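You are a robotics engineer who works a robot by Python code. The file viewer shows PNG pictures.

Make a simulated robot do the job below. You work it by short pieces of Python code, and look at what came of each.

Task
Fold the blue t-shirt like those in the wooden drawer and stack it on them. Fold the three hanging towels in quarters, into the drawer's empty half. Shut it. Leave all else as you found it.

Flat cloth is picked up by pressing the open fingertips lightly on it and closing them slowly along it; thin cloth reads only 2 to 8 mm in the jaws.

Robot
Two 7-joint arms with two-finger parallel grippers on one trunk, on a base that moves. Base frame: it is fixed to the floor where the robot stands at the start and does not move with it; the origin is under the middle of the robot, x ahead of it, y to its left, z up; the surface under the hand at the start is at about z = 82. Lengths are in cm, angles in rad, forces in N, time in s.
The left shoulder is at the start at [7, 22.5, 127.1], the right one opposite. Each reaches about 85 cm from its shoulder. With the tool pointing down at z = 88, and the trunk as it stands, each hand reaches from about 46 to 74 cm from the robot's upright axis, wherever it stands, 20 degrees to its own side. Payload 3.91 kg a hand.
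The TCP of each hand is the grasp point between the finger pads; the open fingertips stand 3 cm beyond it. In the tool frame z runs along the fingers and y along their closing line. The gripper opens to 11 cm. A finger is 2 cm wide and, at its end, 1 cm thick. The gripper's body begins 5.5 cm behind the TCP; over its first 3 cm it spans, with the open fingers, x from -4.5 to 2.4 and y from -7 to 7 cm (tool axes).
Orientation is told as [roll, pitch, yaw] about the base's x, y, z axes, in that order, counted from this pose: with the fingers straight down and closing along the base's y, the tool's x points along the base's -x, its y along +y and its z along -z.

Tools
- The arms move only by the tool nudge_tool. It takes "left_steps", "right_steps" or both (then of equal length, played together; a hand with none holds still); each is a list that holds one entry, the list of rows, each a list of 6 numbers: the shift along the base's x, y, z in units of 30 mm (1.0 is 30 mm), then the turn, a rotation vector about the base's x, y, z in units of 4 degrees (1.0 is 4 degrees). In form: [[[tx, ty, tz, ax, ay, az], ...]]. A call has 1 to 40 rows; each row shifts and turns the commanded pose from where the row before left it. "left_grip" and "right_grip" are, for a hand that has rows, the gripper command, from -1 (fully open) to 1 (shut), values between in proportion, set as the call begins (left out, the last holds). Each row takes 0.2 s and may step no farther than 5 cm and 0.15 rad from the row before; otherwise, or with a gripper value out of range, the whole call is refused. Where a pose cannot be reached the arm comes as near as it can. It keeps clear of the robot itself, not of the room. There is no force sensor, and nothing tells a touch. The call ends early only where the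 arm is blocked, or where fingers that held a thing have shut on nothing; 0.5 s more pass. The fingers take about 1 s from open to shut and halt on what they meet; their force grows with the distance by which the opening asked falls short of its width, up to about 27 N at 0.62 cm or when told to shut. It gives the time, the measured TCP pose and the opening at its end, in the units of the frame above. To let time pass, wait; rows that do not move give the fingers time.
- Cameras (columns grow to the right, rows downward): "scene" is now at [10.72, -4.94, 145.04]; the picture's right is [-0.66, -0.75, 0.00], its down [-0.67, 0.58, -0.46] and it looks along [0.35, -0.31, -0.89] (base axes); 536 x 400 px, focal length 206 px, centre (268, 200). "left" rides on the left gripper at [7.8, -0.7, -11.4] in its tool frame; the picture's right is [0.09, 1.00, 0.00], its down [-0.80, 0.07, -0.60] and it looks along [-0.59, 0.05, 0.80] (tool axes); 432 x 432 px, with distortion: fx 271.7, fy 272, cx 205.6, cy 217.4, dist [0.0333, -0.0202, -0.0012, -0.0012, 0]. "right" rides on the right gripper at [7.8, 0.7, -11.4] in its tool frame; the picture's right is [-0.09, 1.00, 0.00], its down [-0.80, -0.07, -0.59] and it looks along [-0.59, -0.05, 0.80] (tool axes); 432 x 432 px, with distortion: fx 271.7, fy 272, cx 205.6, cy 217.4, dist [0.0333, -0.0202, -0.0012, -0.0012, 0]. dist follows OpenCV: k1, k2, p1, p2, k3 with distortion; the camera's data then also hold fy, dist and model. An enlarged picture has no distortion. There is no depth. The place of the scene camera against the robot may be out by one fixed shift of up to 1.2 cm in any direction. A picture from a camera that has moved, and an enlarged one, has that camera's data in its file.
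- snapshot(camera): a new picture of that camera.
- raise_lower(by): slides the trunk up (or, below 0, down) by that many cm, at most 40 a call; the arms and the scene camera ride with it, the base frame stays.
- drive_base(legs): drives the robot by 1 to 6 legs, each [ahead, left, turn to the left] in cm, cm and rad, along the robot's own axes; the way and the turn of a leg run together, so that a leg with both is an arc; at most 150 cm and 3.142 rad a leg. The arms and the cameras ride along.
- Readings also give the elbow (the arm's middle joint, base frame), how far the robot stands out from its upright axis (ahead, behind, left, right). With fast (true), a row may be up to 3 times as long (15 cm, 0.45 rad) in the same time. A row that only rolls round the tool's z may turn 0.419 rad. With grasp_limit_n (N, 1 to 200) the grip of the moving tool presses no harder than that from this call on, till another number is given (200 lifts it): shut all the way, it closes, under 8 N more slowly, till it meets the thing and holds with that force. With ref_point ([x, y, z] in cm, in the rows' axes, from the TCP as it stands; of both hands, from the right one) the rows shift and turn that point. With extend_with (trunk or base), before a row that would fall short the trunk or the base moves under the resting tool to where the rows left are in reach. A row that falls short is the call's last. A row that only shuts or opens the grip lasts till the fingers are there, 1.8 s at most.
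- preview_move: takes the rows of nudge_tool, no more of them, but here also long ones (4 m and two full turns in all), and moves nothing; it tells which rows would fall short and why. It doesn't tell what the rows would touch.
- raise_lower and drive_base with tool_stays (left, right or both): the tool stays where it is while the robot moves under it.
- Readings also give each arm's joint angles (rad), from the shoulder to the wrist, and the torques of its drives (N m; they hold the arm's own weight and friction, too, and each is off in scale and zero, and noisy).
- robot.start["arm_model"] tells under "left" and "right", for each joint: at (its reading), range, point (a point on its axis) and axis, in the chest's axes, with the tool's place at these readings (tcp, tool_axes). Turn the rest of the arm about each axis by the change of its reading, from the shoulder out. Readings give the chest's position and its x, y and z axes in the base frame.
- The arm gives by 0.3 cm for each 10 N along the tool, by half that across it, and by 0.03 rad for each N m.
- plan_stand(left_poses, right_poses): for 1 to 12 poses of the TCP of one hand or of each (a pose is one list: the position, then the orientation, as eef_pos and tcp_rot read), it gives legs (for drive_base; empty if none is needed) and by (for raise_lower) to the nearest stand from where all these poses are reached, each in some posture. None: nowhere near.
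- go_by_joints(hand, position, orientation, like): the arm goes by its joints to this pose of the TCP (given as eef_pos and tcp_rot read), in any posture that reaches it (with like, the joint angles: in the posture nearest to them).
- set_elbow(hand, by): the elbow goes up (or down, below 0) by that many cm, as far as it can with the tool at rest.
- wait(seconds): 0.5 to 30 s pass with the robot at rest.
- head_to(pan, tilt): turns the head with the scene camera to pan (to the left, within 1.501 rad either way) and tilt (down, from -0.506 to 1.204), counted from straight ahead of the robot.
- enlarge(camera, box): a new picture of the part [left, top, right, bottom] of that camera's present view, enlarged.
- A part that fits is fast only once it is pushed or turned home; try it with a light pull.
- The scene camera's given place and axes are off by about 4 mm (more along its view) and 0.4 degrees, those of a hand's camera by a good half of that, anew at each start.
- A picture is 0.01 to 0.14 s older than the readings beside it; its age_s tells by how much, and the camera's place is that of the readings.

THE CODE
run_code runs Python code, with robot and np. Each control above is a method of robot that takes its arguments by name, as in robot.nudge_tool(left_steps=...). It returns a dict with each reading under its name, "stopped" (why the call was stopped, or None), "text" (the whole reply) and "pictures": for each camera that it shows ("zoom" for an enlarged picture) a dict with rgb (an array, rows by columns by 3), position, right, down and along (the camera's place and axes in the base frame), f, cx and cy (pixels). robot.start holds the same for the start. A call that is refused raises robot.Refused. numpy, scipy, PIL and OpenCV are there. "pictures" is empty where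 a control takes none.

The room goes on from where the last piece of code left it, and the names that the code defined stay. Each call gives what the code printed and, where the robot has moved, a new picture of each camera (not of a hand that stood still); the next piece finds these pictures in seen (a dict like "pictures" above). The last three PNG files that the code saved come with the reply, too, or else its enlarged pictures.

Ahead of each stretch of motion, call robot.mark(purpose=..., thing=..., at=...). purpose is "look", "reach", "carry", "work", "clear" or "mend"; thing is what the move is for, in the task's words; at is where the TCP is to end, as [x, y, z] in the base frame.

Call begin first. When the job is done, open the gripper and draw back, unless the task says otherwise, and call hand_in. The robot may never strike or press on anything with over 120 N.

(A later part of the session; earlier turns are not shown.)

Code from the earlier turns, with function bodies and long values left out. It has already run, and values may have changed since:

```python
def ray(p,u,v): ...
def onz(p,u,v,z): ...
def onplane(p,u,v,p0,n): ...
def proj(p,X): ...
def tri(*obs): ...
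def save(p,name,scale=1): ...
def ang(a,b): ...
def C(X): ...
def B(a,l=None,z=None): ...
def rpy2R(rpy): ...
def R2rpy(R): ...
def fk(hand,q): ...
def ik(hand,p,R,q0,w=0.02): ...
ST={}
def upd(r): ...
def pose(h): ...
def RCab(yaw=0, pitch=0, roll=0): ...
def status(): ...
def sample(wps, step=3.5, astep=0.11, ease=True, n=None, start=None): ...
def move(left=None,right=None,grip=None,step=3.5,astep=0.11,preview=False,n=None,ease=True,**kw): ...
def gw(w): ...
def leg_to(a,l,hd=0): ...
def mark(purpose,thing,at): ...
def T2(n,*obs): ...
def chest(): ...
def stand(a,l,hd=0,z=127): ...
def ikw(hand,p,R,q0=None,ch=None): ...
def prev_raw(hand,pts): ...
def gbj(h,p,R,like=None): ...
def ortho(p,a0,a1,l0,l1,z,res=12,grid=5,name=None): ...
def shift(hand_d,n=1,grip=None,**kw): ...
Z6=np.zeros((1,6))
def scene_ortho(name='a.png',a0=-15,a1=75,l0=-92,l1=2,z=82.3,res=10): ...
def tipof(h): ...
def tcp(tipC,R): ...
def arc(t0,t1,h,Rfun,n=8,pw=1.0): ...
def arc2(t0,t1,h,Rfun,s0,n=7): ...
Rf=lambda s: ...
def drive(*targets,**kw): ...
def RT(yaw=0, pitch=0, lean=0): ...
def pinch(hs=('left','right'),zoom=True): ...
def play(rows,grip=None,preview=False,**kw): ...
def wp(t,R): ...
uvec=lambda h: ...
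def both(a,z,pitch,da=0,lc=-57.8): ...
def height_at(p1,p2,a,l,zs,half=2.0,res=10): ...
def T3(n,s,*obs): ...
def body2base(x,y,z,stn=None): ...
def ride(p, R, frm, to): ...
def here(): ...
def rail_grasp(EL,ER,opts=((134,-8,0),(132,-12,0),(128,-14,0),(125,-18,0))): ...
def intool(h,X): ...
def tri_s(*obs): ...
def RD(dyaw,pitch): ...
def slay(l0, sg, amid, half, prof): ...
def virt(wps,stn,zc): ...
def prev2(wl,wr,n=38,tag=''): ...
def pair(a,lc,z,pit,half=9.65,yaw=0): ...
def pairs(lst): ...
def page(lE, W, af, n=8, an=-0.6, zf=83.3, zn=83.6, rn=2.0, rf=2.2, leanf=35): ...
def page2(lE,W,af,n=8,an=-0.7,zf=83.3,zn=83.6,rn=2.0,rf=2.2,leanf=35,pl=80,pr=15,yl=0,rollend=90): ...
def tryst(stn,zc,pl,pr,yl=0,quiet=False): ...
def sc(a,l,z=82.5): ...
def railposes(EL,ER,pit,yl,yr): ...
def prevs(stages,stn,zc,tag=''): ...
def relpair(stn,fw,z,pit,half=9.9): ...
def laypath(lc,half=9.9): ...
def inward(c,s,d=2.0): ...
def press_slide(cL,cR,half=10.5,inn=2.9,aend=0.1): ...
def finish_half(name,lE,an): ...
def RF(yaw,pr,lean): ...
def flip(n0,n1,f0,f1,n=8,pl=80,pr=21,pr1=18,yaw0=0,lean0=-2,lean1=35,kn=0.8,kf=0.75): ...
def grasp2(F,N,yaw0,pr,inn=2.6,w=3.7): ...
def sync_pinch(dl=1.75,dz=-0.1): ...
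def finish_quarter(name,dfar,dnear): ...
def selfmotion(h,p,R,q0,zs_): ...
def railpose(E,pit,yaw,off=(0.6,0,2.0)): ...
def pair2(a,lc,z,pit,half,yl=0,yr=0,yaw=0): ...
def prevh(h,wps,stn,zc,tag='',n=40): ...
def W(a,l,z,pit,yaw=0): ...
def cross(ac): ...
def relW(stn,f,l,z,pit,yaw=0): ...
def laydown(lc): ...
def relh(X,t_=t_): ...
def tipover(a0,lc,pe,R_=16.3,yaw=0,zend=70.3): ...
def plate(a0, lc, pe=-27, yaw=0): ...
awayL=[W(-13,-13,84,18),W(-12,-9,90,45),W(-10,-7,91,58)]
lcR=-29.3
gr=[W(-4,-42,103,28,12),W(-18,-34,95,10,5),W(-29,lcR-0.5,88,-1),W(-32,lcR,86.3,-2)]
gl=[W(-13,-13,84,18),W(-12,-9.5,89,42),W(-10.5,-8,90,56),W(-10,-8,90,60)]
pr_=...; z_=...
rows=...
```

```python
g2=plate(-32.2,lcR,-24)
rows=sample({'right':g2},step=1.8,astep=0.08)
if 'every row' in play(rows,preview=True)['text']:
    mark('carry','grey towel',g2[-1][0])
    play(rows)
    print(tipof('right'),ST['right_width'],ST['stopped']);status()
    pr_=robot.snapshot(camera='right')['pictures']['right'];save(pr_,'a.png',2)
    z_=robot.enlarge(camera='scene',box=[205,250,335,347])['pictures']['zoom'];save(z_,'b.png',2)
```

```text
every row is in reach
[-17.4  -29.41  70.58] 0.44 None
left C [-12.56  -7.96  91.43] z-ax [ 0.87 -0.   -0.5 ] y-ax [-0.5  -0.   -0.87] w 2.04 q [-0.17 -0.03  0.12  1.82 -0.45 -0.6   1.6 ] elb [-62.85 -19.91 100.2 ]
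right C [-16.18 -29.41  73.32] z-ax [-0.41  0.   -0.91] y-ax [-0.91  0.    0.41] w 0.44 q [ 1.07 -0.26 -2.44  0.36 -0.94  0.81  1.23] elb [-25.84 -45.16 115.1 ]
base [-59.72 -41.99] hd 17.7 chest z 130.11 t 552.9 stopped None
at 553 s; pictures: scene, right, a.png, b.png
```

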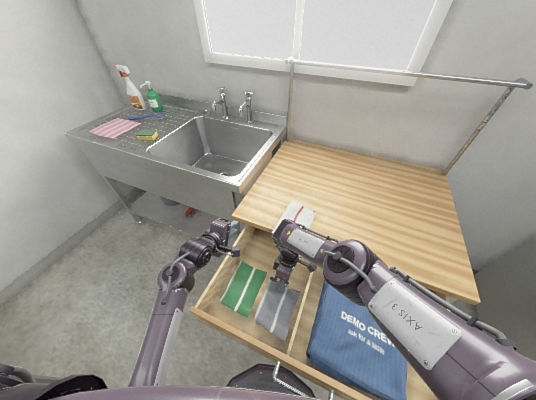

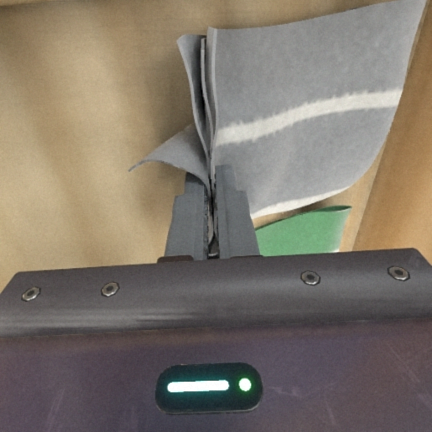

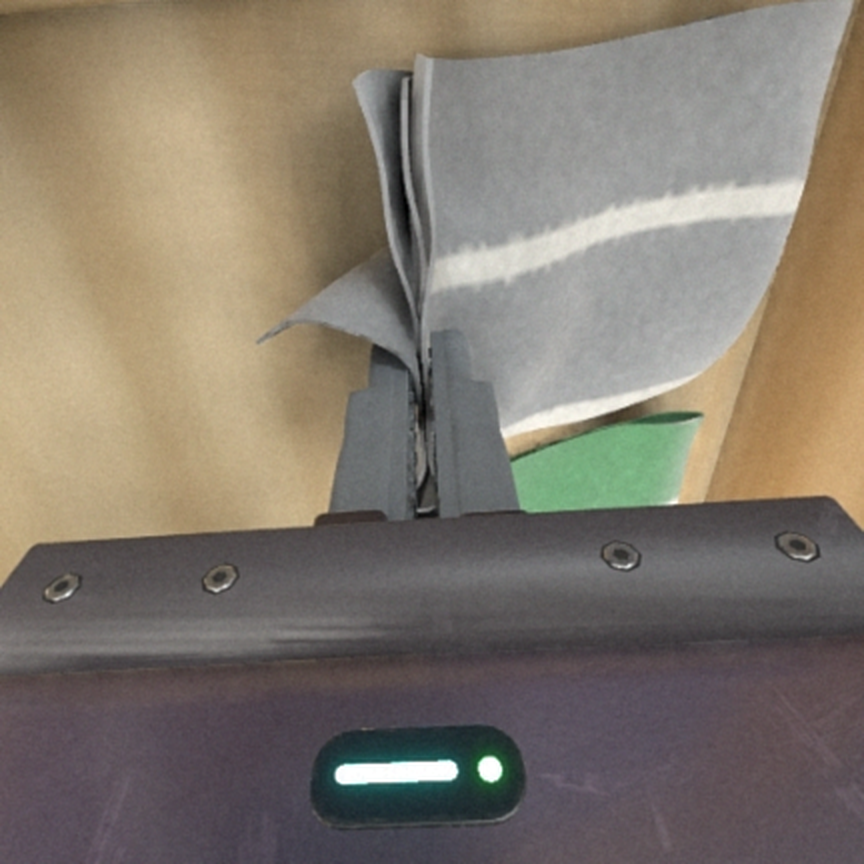

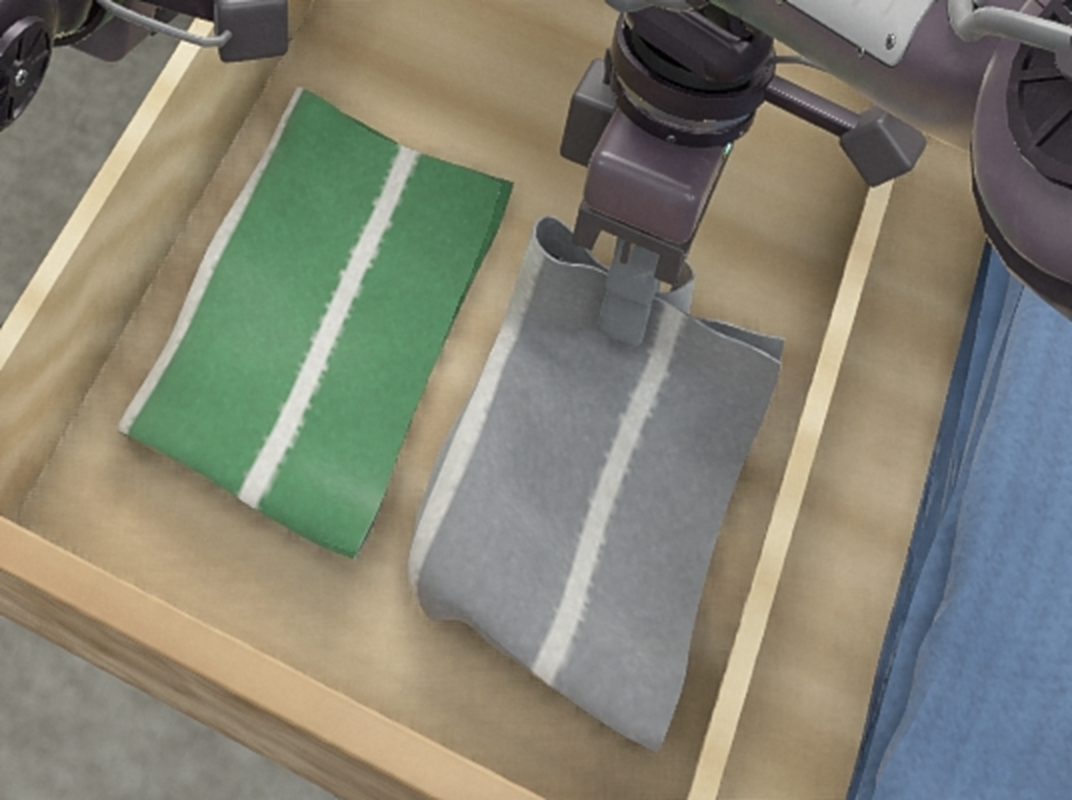

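```python
zr=robot.enlarge(camera='right',box=[110,20,270,200])['pictures']['zoom'];save(zr,'a.png',2)
z2=robot.enlarge(camera='scene',box=[270,268,310,298])['pictures']['zoom'];save(z2,'b.png',2)
for z in(68.3,69.5,70.5,71.5): print(z,C(onz(pr_,257/2,343/2,z)))
```

```text
68.3 [-13.25 -30.1   68.3 ]
69.5 [-13.16 -30.64  69.5 ]
70.5 [-13.08 -31.1   70.5 ]
71.5 [-13.01 -31.55  71.5 ]
at 553 s; pictures: a.png, b.png
```

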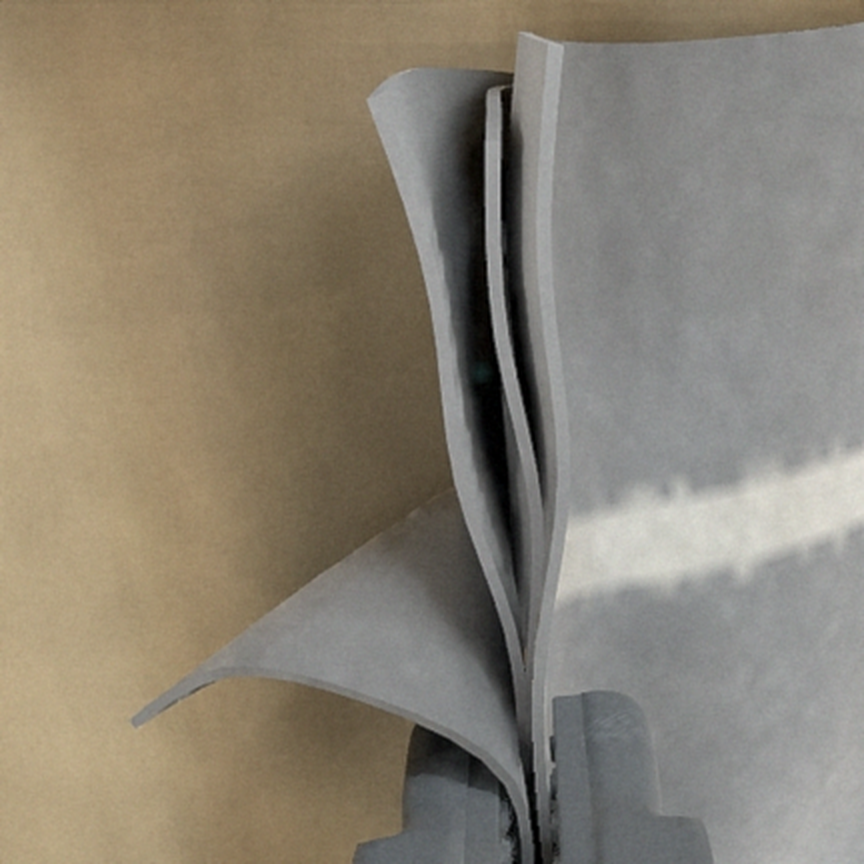

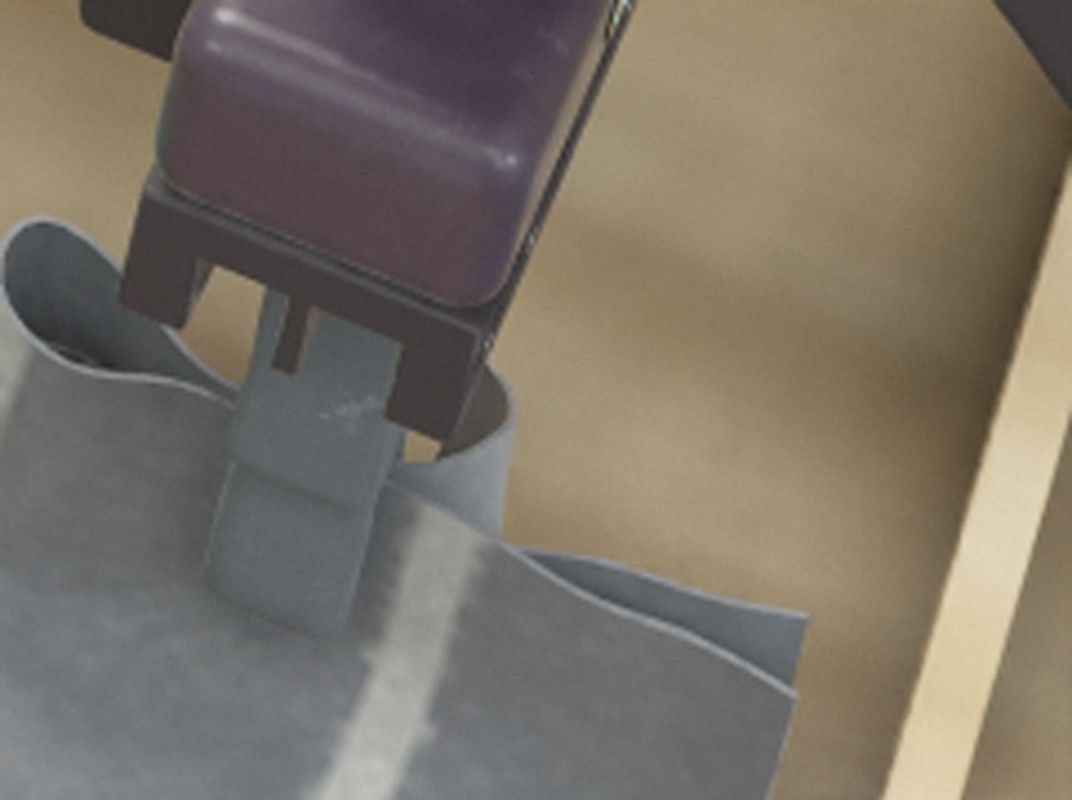

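```python
g=[W(-18.3,-30.2,73.5,-22),W(-20.0,-31.4,76.6,-20)]
rows=sample({'right':g},step=1.3,astep=0.08)
if 'every row' in play(rows,preview=True)['text']:
    mark('mend','grey towel',g[-1][0])
    play(rows)
    print(tipof('right'),ST['right_width'],ST['stopped'])
    pr_=robot.snapshot(camera='right')['pictures']['right'];save(pr_,'a.png',2)
    z_=robot.enlarge(camera='scene',box=[245,262,325,322])['pictures']['zoom'];save(z_,'b.png',2)
```

```text
every row is in reach
[-20.05 -31.39  76.62] 0.44 None
at 556 s; pictures: scene, right, a.png, b.png
```

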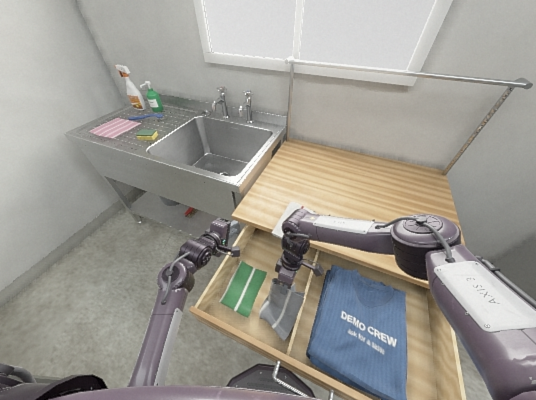

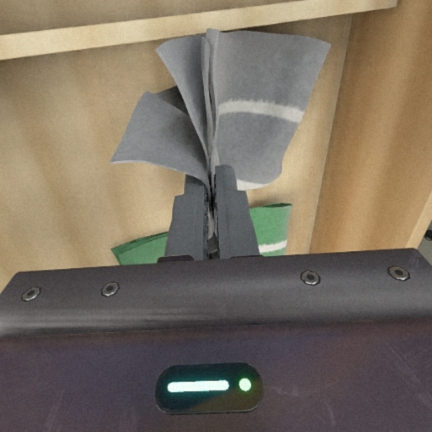

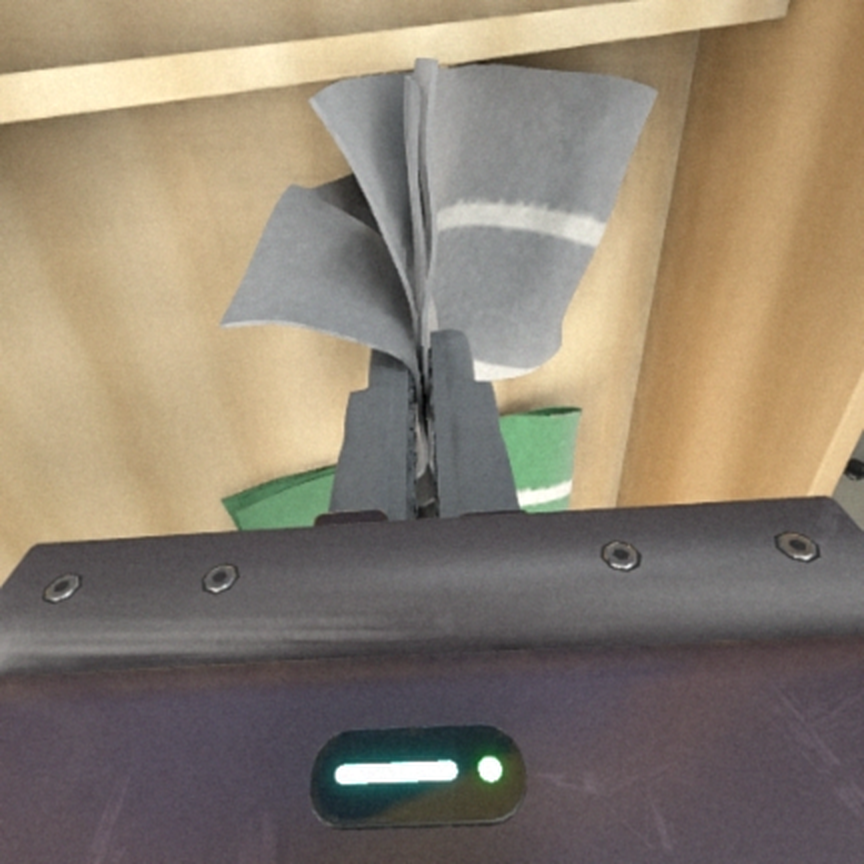

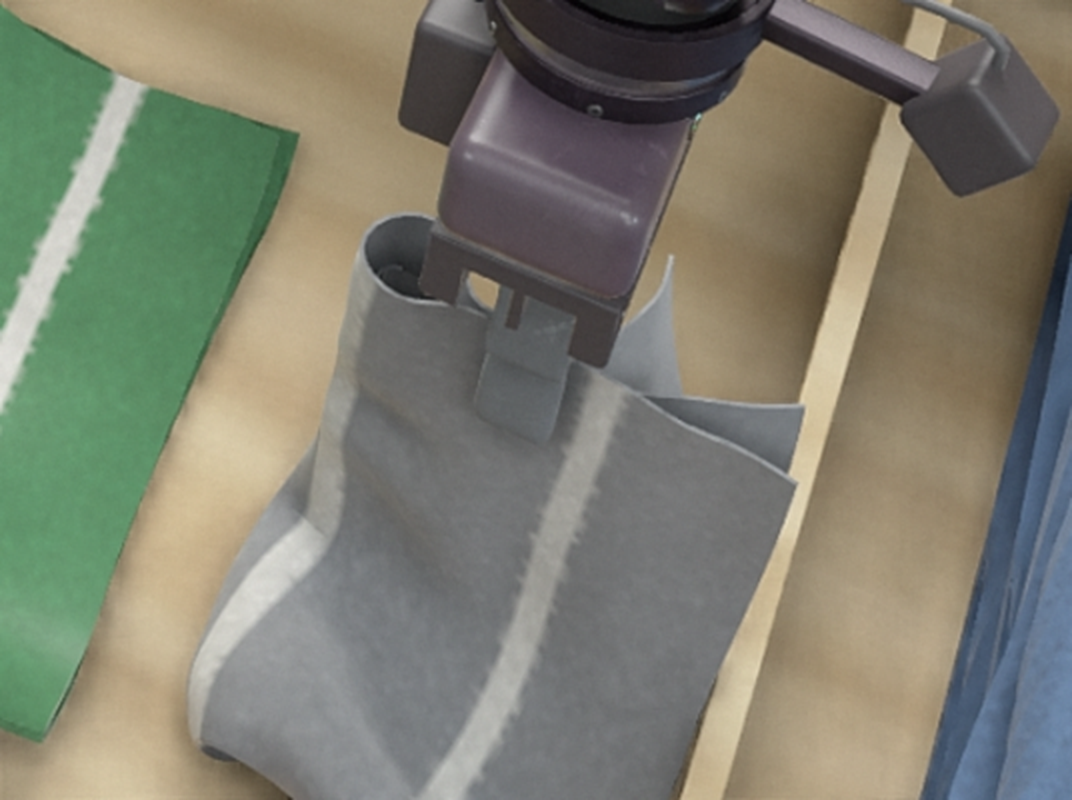

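```python
T2('fin corner',(z_,670,256),(pr_,221,325));T2('layer2 corner',(z_,804,406),(pr_,309,98));T2('top corner',(z_,796,485),(pr_,428,60))
cn=tri(*[(z_,335,128),(pr_,110.5,162.5)])[0]
for z in(68.3,70,72,74): 
    X=onz(pr_,146,92.5,z);print(z,C(X),np.linalg.norm(X-cn).round(1),C(onz(pr_,177,87.5,z)))
```

```text
fin corner [-14.85 -33.56  76.97] [0.28 0.28]
layer2 corner [-17.77 -38.03  78.78] [0.28 0.28]
top corner [-19.9  -38.39  79.39] [0.29 0.29]
68.3 [-18.61 -34.98  68.3 ] 9.6 [-20.99 -34.97  68.3 ]
70 [-18.38 -35.3   70.  ] 8.0 [-20.58 -35.29  70.  ]
72 [-18.11 -35.67  72.  ] 6.3 [-20.09 -35.67  72.  ]
74 [-17.83 -36.05  74.  ] 4.9 [-19.6  -36.04  74.  ]
at 556 s; pictures: none, as the robot has not moved
```

```python
g=[W(-18.2,-31.6,73.2,-22),W(-17.4,-30.6,71.3,-24),W(-17.1,-28.8,70.2,-24)]
rows=sample({'right':g},step=1.1,astep=0.08)
if 'every row' in play(rows,preview=True)['text']:
    mark('mend','grey towel',g[-1][0])
    play(rows)
    print(tipof('right'),ST['right_width'],ST['stopped'])
    pr_=robot.snapshot(camera='right')['pictures']['right'];save(pr_,'a.png',2)
    z_=robot.enlarge(camera='scene',box=[245,262,325,342])['pictures']['zoom'];save(z_,'b.png',2)
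```

```text
every row is in reach
[-17.08 -28.67  70.16] 0.44 None
at 558 s; pictures: scene, right, a.png, b.png
```

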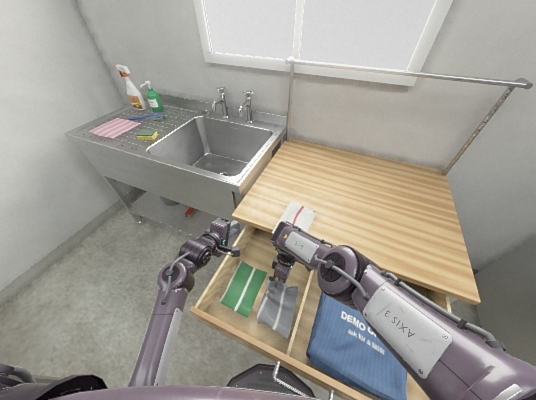

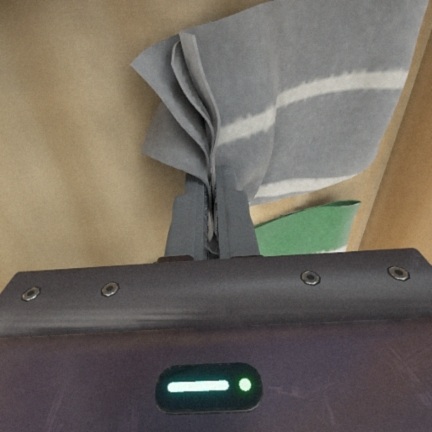

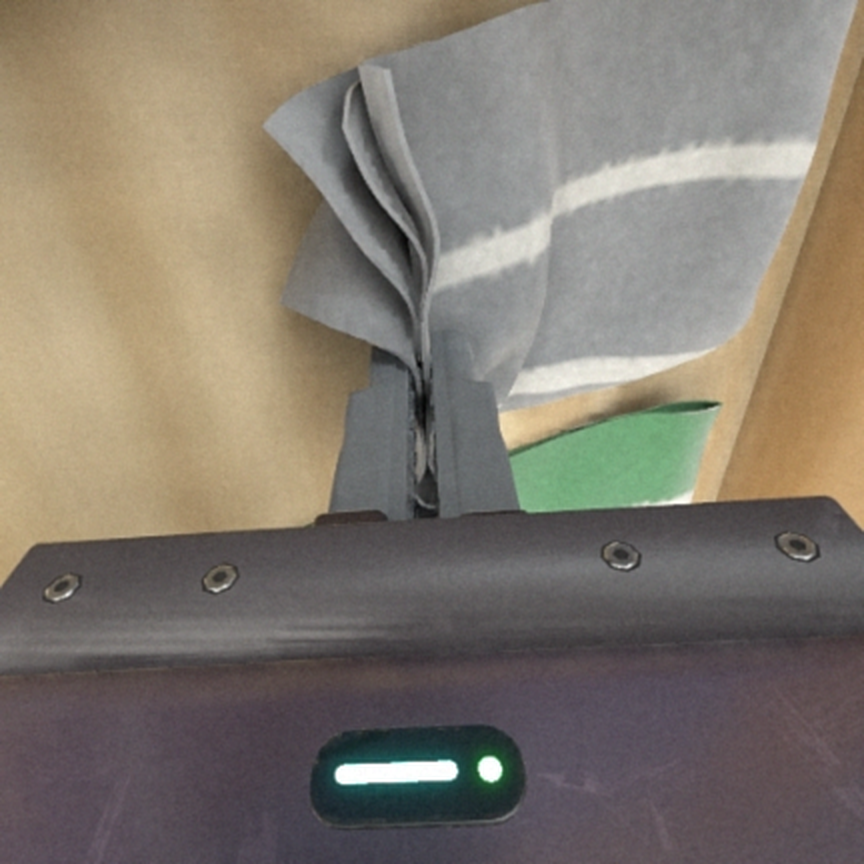

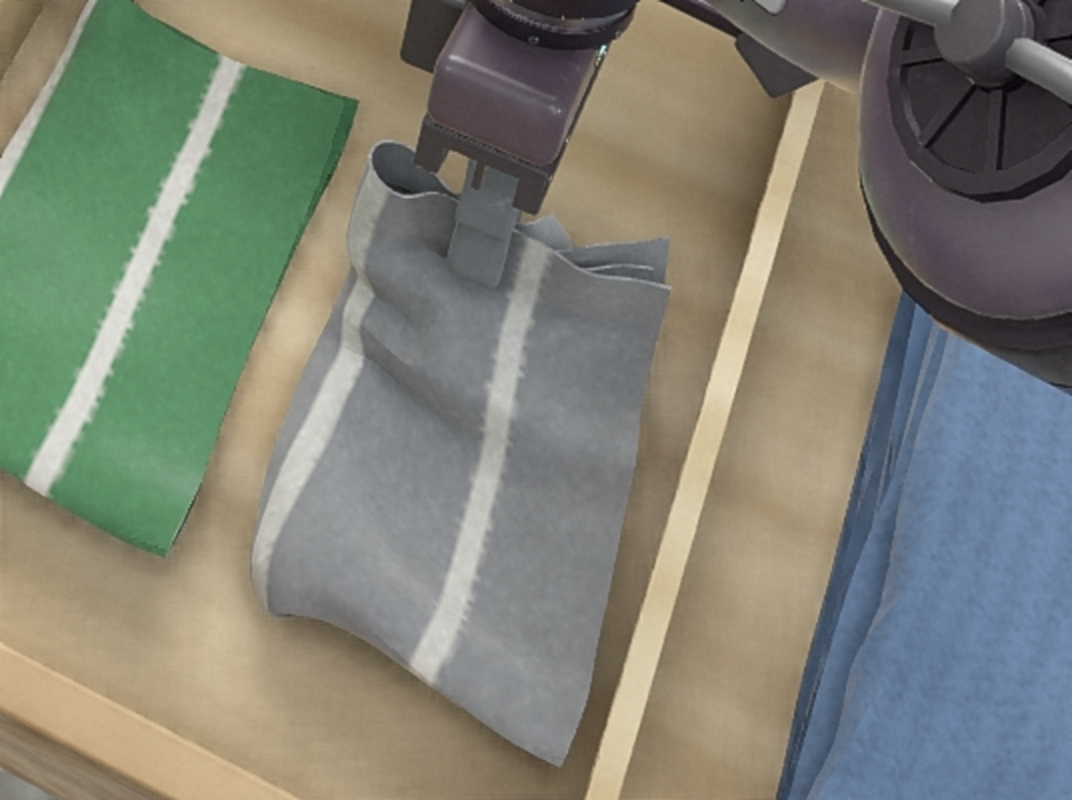

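```python
g=[W(-16.8,-31.5,69.8,-24),W(-16.0,-35.0,69.6,-22)]
rows=sample({'right':g},step=0.9,astep=0.08)
if 'every row' in play(rows,preview=True)['text']:
    mark('mend','grey towel',g[-1][0])
    play({'right':Z6},grip={'right':gw(1.6)})
    play(rows)
    print(tipof('right'),ST['right_width'],ST['stopped'])
    pr_=robot.snapshot(camera='right')['pictures']['right'];save(pr_,'a.png',2)
    z_=robot.enlarge(camera='scene',box=[245,262,325,342])['pictures']['zoom'];save(z_,'b.png',2)
```

```text
every row is in reach
[-16.05 -35.01  69.63] 1.63 None
at 561 s; pictures: scene, right, a.png, b.png
```

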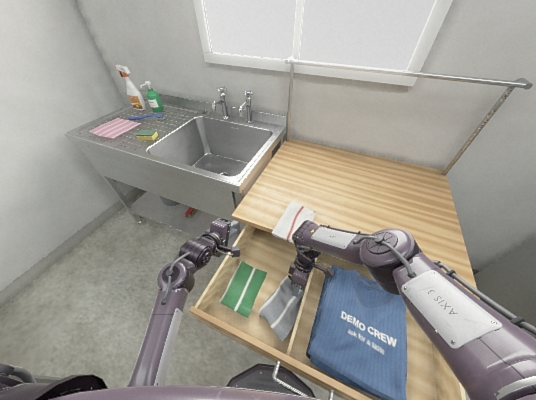

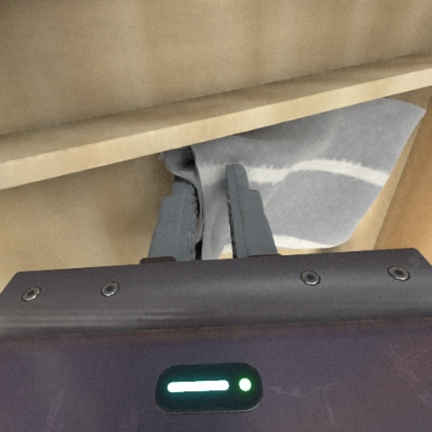

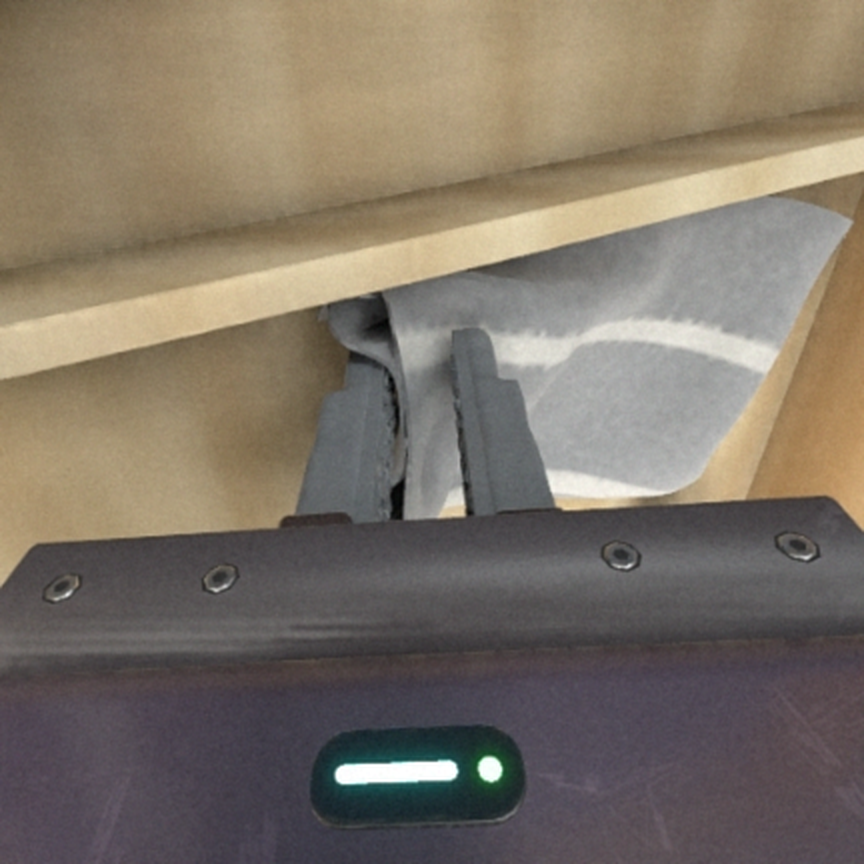

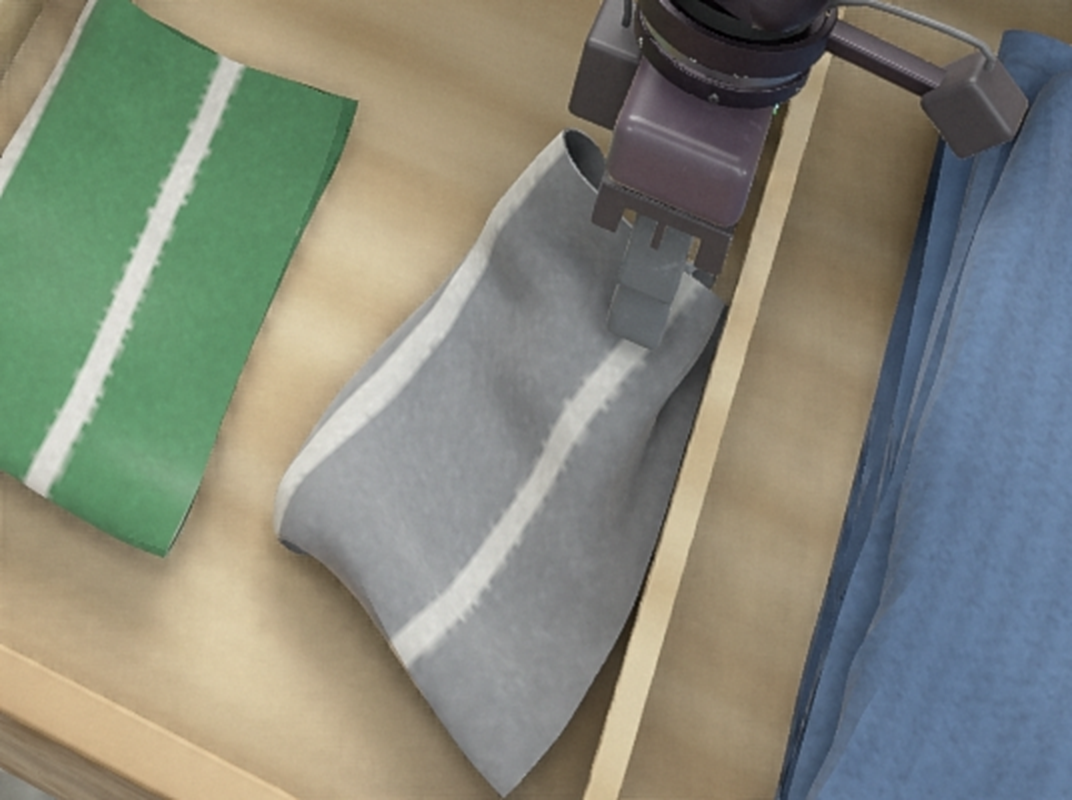

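```python
zr=robot.enlarge(camera='right',box=[140,120,280,260])['pictures']['zoom'];save(zr,'a.png',2)
mark('mend','grey towel',pose('right')[0])
play({'right':Z6},grip={'right':1},grasp_limit_n=200)
print(tipof('right'),ST['right_width'])
zr=robot.enlarge(camera='right',box=[140,120,280,260])['pictures']['zoom'];save(zr,'b.png',2)
```

```text
[-16.06 -35.    69.65] 0.44
at 563 s; pictures: scene, right, a.png, b.png
```

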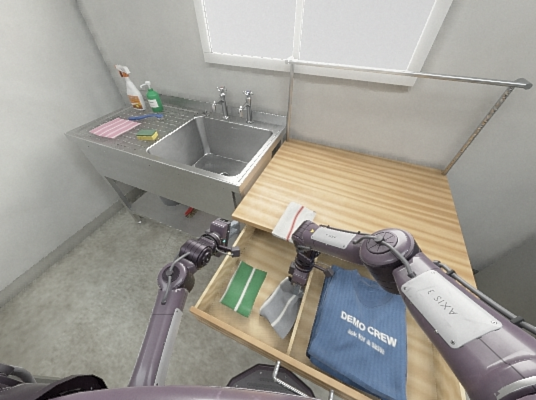

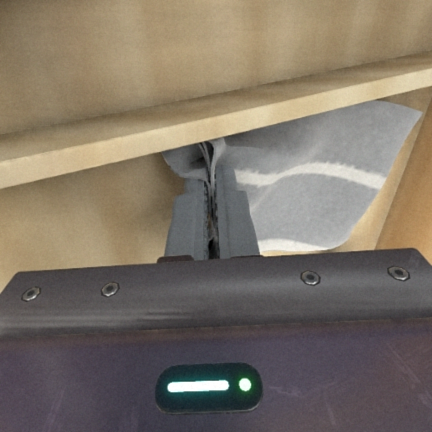

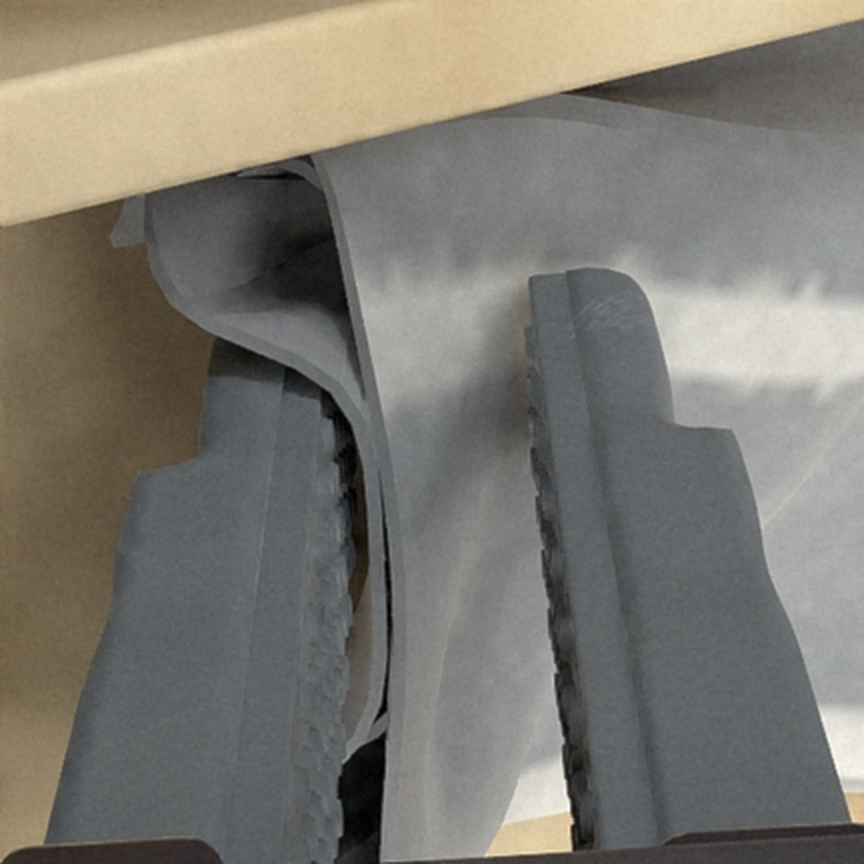

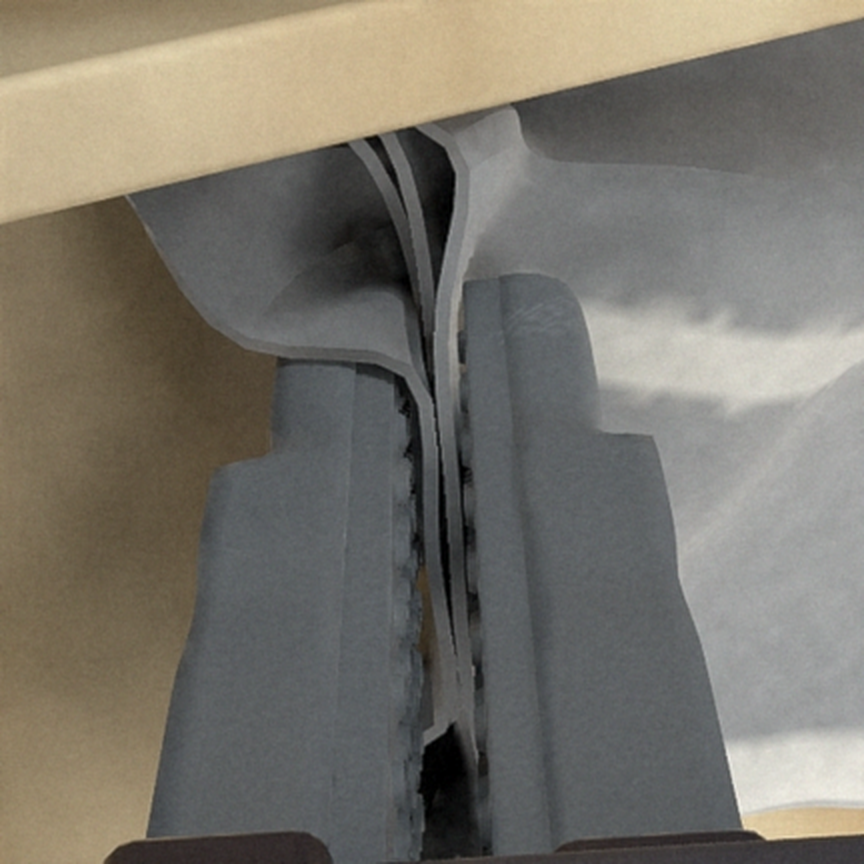

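```python
g=[W(-15.8,-32.5,69.7,-23),W(-15.3,-30.3,69.7,-24)]
rows=sample({'right':g},step=0.9,astep=0.08)
if 'every row' in play(rows,preview=True)['text']:
    mark('mend','grey towel',g[-1][0])
    play(rows)
    print(tipof('right'),ST['right_width'],ST['stopped'])
    pr_=robot.snapshot(camera='right')['pictures']['right'];save(pr_,'a.png',2)
    z_=robot.enlarge(camera='scene',box=[245,262,325,342])['pictures']['zoom'];save(z_,'b.png',2)
```

```text
right hand would fall short: row 6 (row 6: joint 3 at its end (1 is at the shoulder); short by 0.7 cm and 0.0 rad; another posture of the arm reaches the last pose; with extend_with the robot looks for a place from which the rows are in reach)
at 563 s; pictures: scene
```

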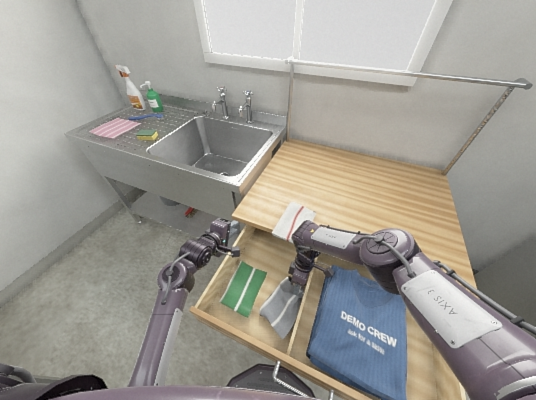

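```python
for pe in(-20,-17):
    g=[W(-15.9,-32.5,69.7,(pe-22)/2),W(-15.6,-30.3,69.7,pe)]
    rows=sample({'right':g},step=0.9,astep=0.08)
    if 'every row' in play(rows,preview=True)['text']:
        mark('mend','grey towel',g[-1][0])
        play(rows)
        print(tipof('right'),ST['right_width'],ST['stopped'])
        pr_=robot.snapshot(camera='right')['pictures']['right'];save(pr_,'a.png',2)
        z_=robot.enlarge(camera='scene',box=[245,262,325,342])['pictures']['zoom'];save(z_,'b.png',2)
        break
```

```text
every row is in reach
[-15.56 -30.44  69.69] 0.44 None
at 565 s; pictures: scene, right, a.png, b.png
```

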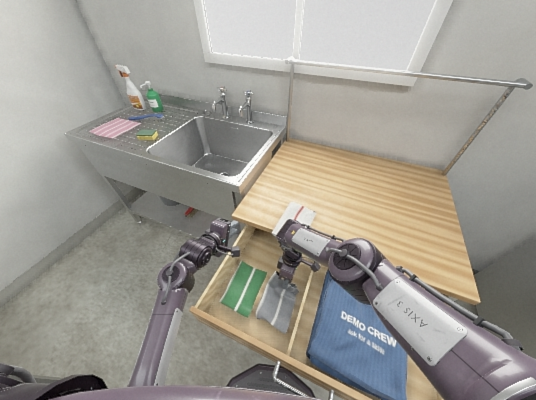

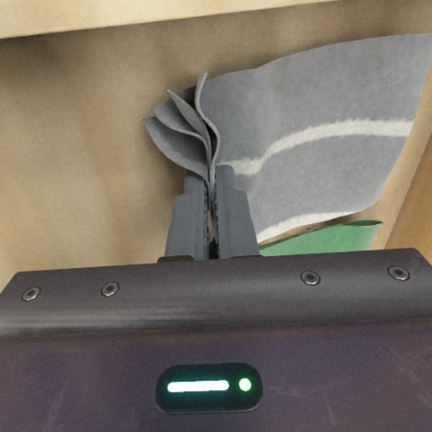

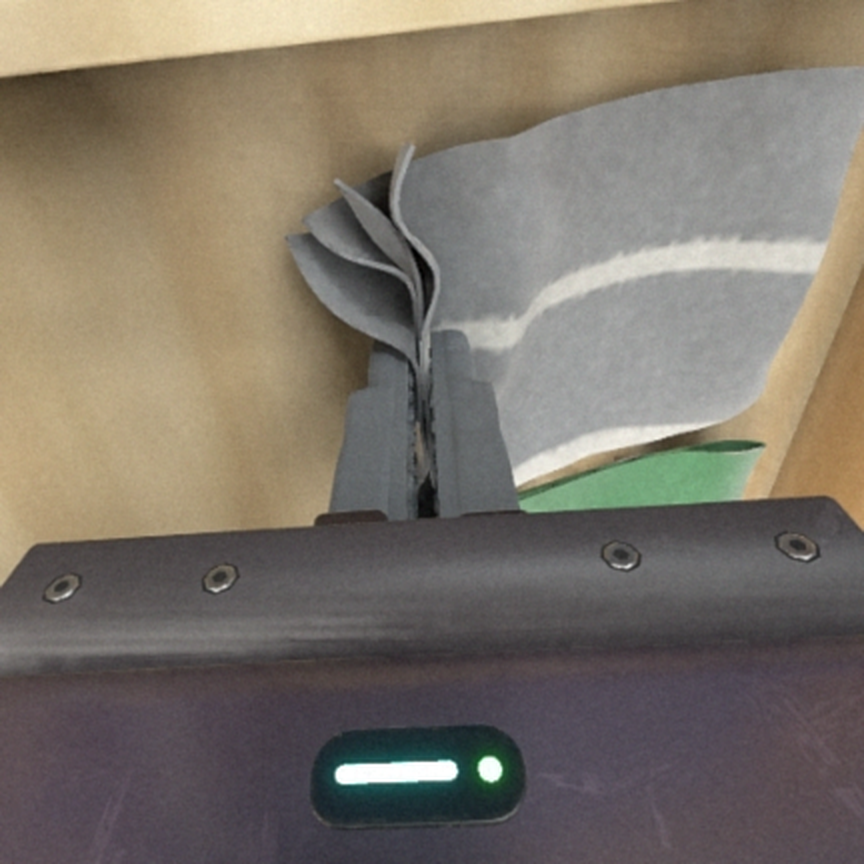

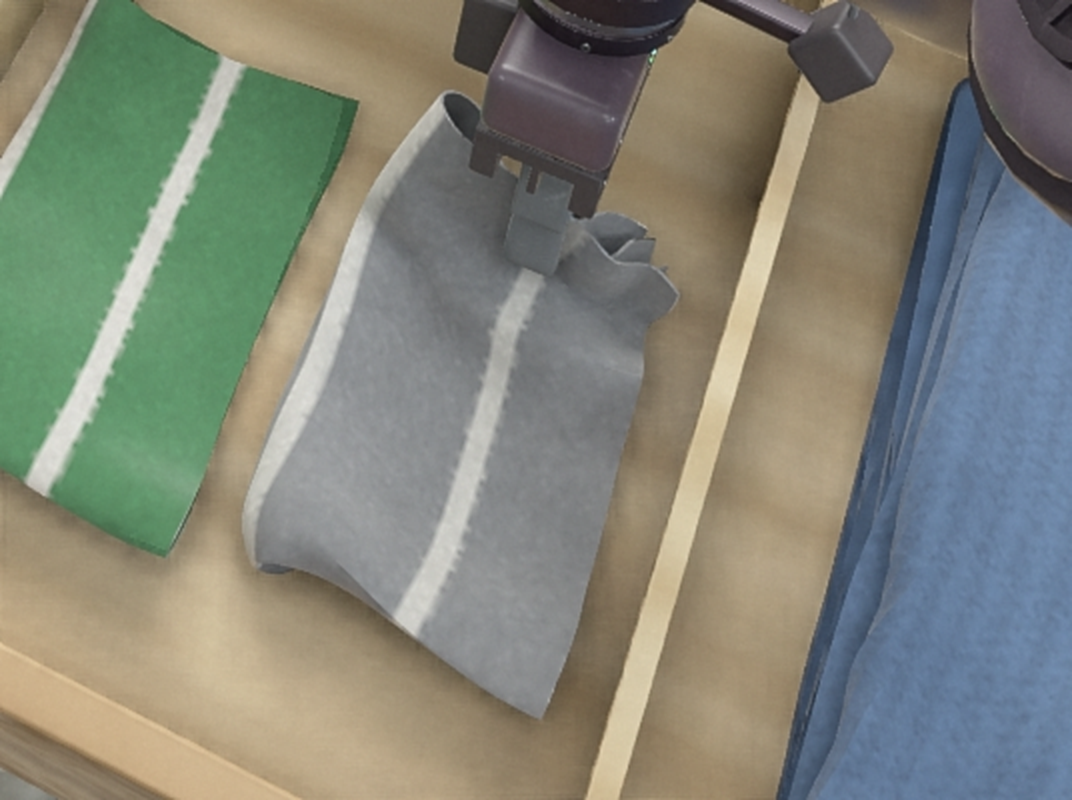

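```python
g=[W(-14.2,-30.6,69.8,-13),W(-12.5,-30.9,69.8,-5),W(-13,-31.2,77,0)]
rows=sample({'right':g},step=1.3,astep=0.08)
if 'every row' in play(rows,preview=True)['text']:
    mark('clear','grey towel',g[-1][0])
    play({'right':Z6},grip={'right':gw(2.4)})
    play(rows)
    print(tipof('right'),ST['right_width'],ST['stopped'])
    pr_=robot.snapshot(camera='right')['pictures']['right'];save(pr_,'a.png',2)
    z_=robot.enlarge(camera='scene',box=[245,262,325,342])['pictures']['zoom'];save(z_,'b.png',2)
```

```text
every row is in reach
[-13.02 -31.19  76.98] 2.45 None
at 569 s; pictures: scene, right, a.png, b.png
```

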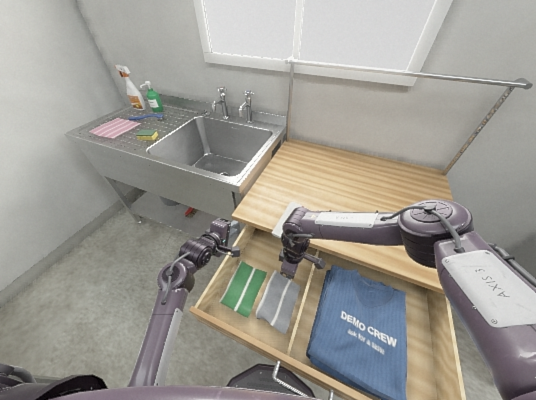

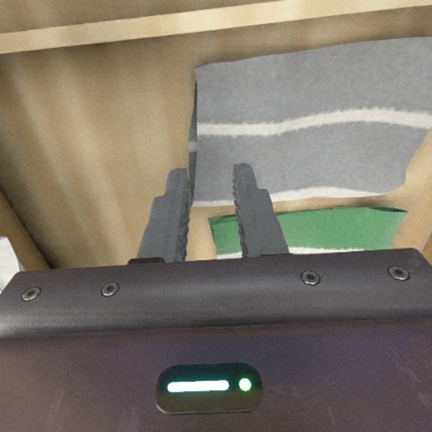

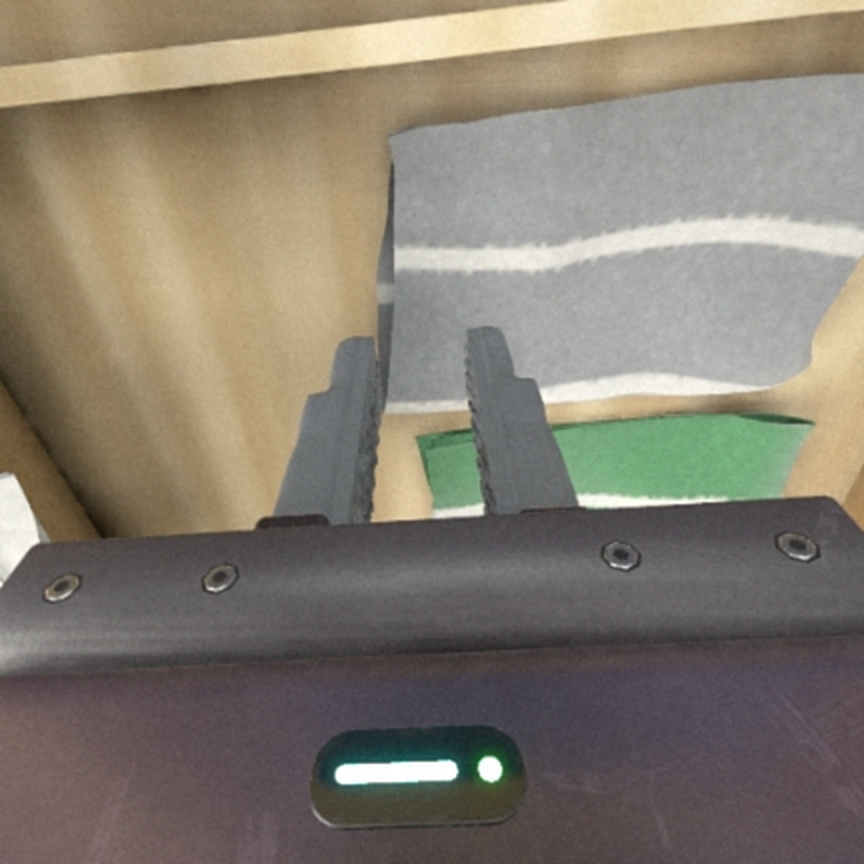

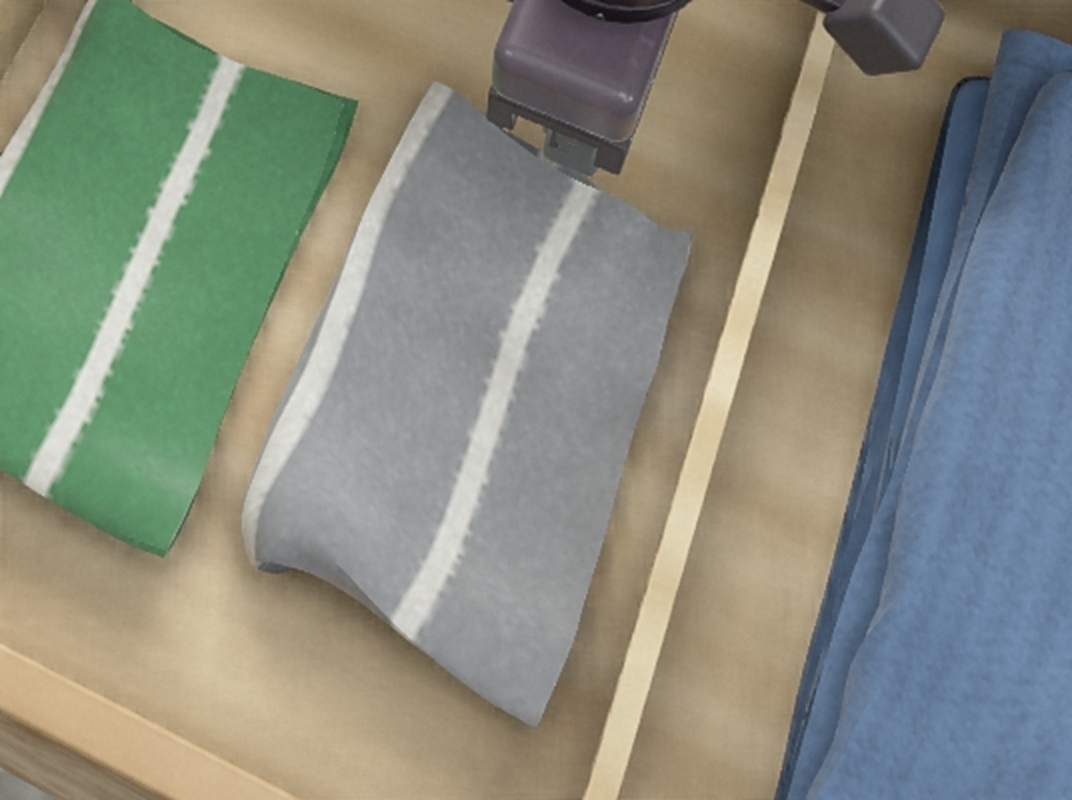

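```python
status()
p=robot.snapshot(camera='scene')['pictures']['scene']; save(p,'s.png',2)
p=robot.snapshot(camera='left')['pictures']['left']; save(p,'l.png',2)
p=robot.snapshot(camera='right')['pictures']['right']; save(p,'r.png',2)
```

```text
left C [-12.55  -8.    91.44] z-ax [ 0.87 -0.   -0.5 ] y-ax [-0.5  -0.   -0.87] w 2.04 q [-0.17 -0.03  0.12  1.82 -0.45 -0.6   1.6 ] elb [-62.85 -19.91 100.2 ]
right C [-13.01 -31.19  79.98] z-ax [-0.  0. -1.] y-ax [-1.  0.  0.] w 2.45 q [ 1.34  0.14 -2.08  1.21 -0.99 -0.03  1.43] elb [-18.05 -54.79 122.4 ]
base [-59.72 -41.99] hd 17.7 chest z 130.12 t 569.0 stopped None
at 569 s; pictures: s.png, l.png, r.png
```

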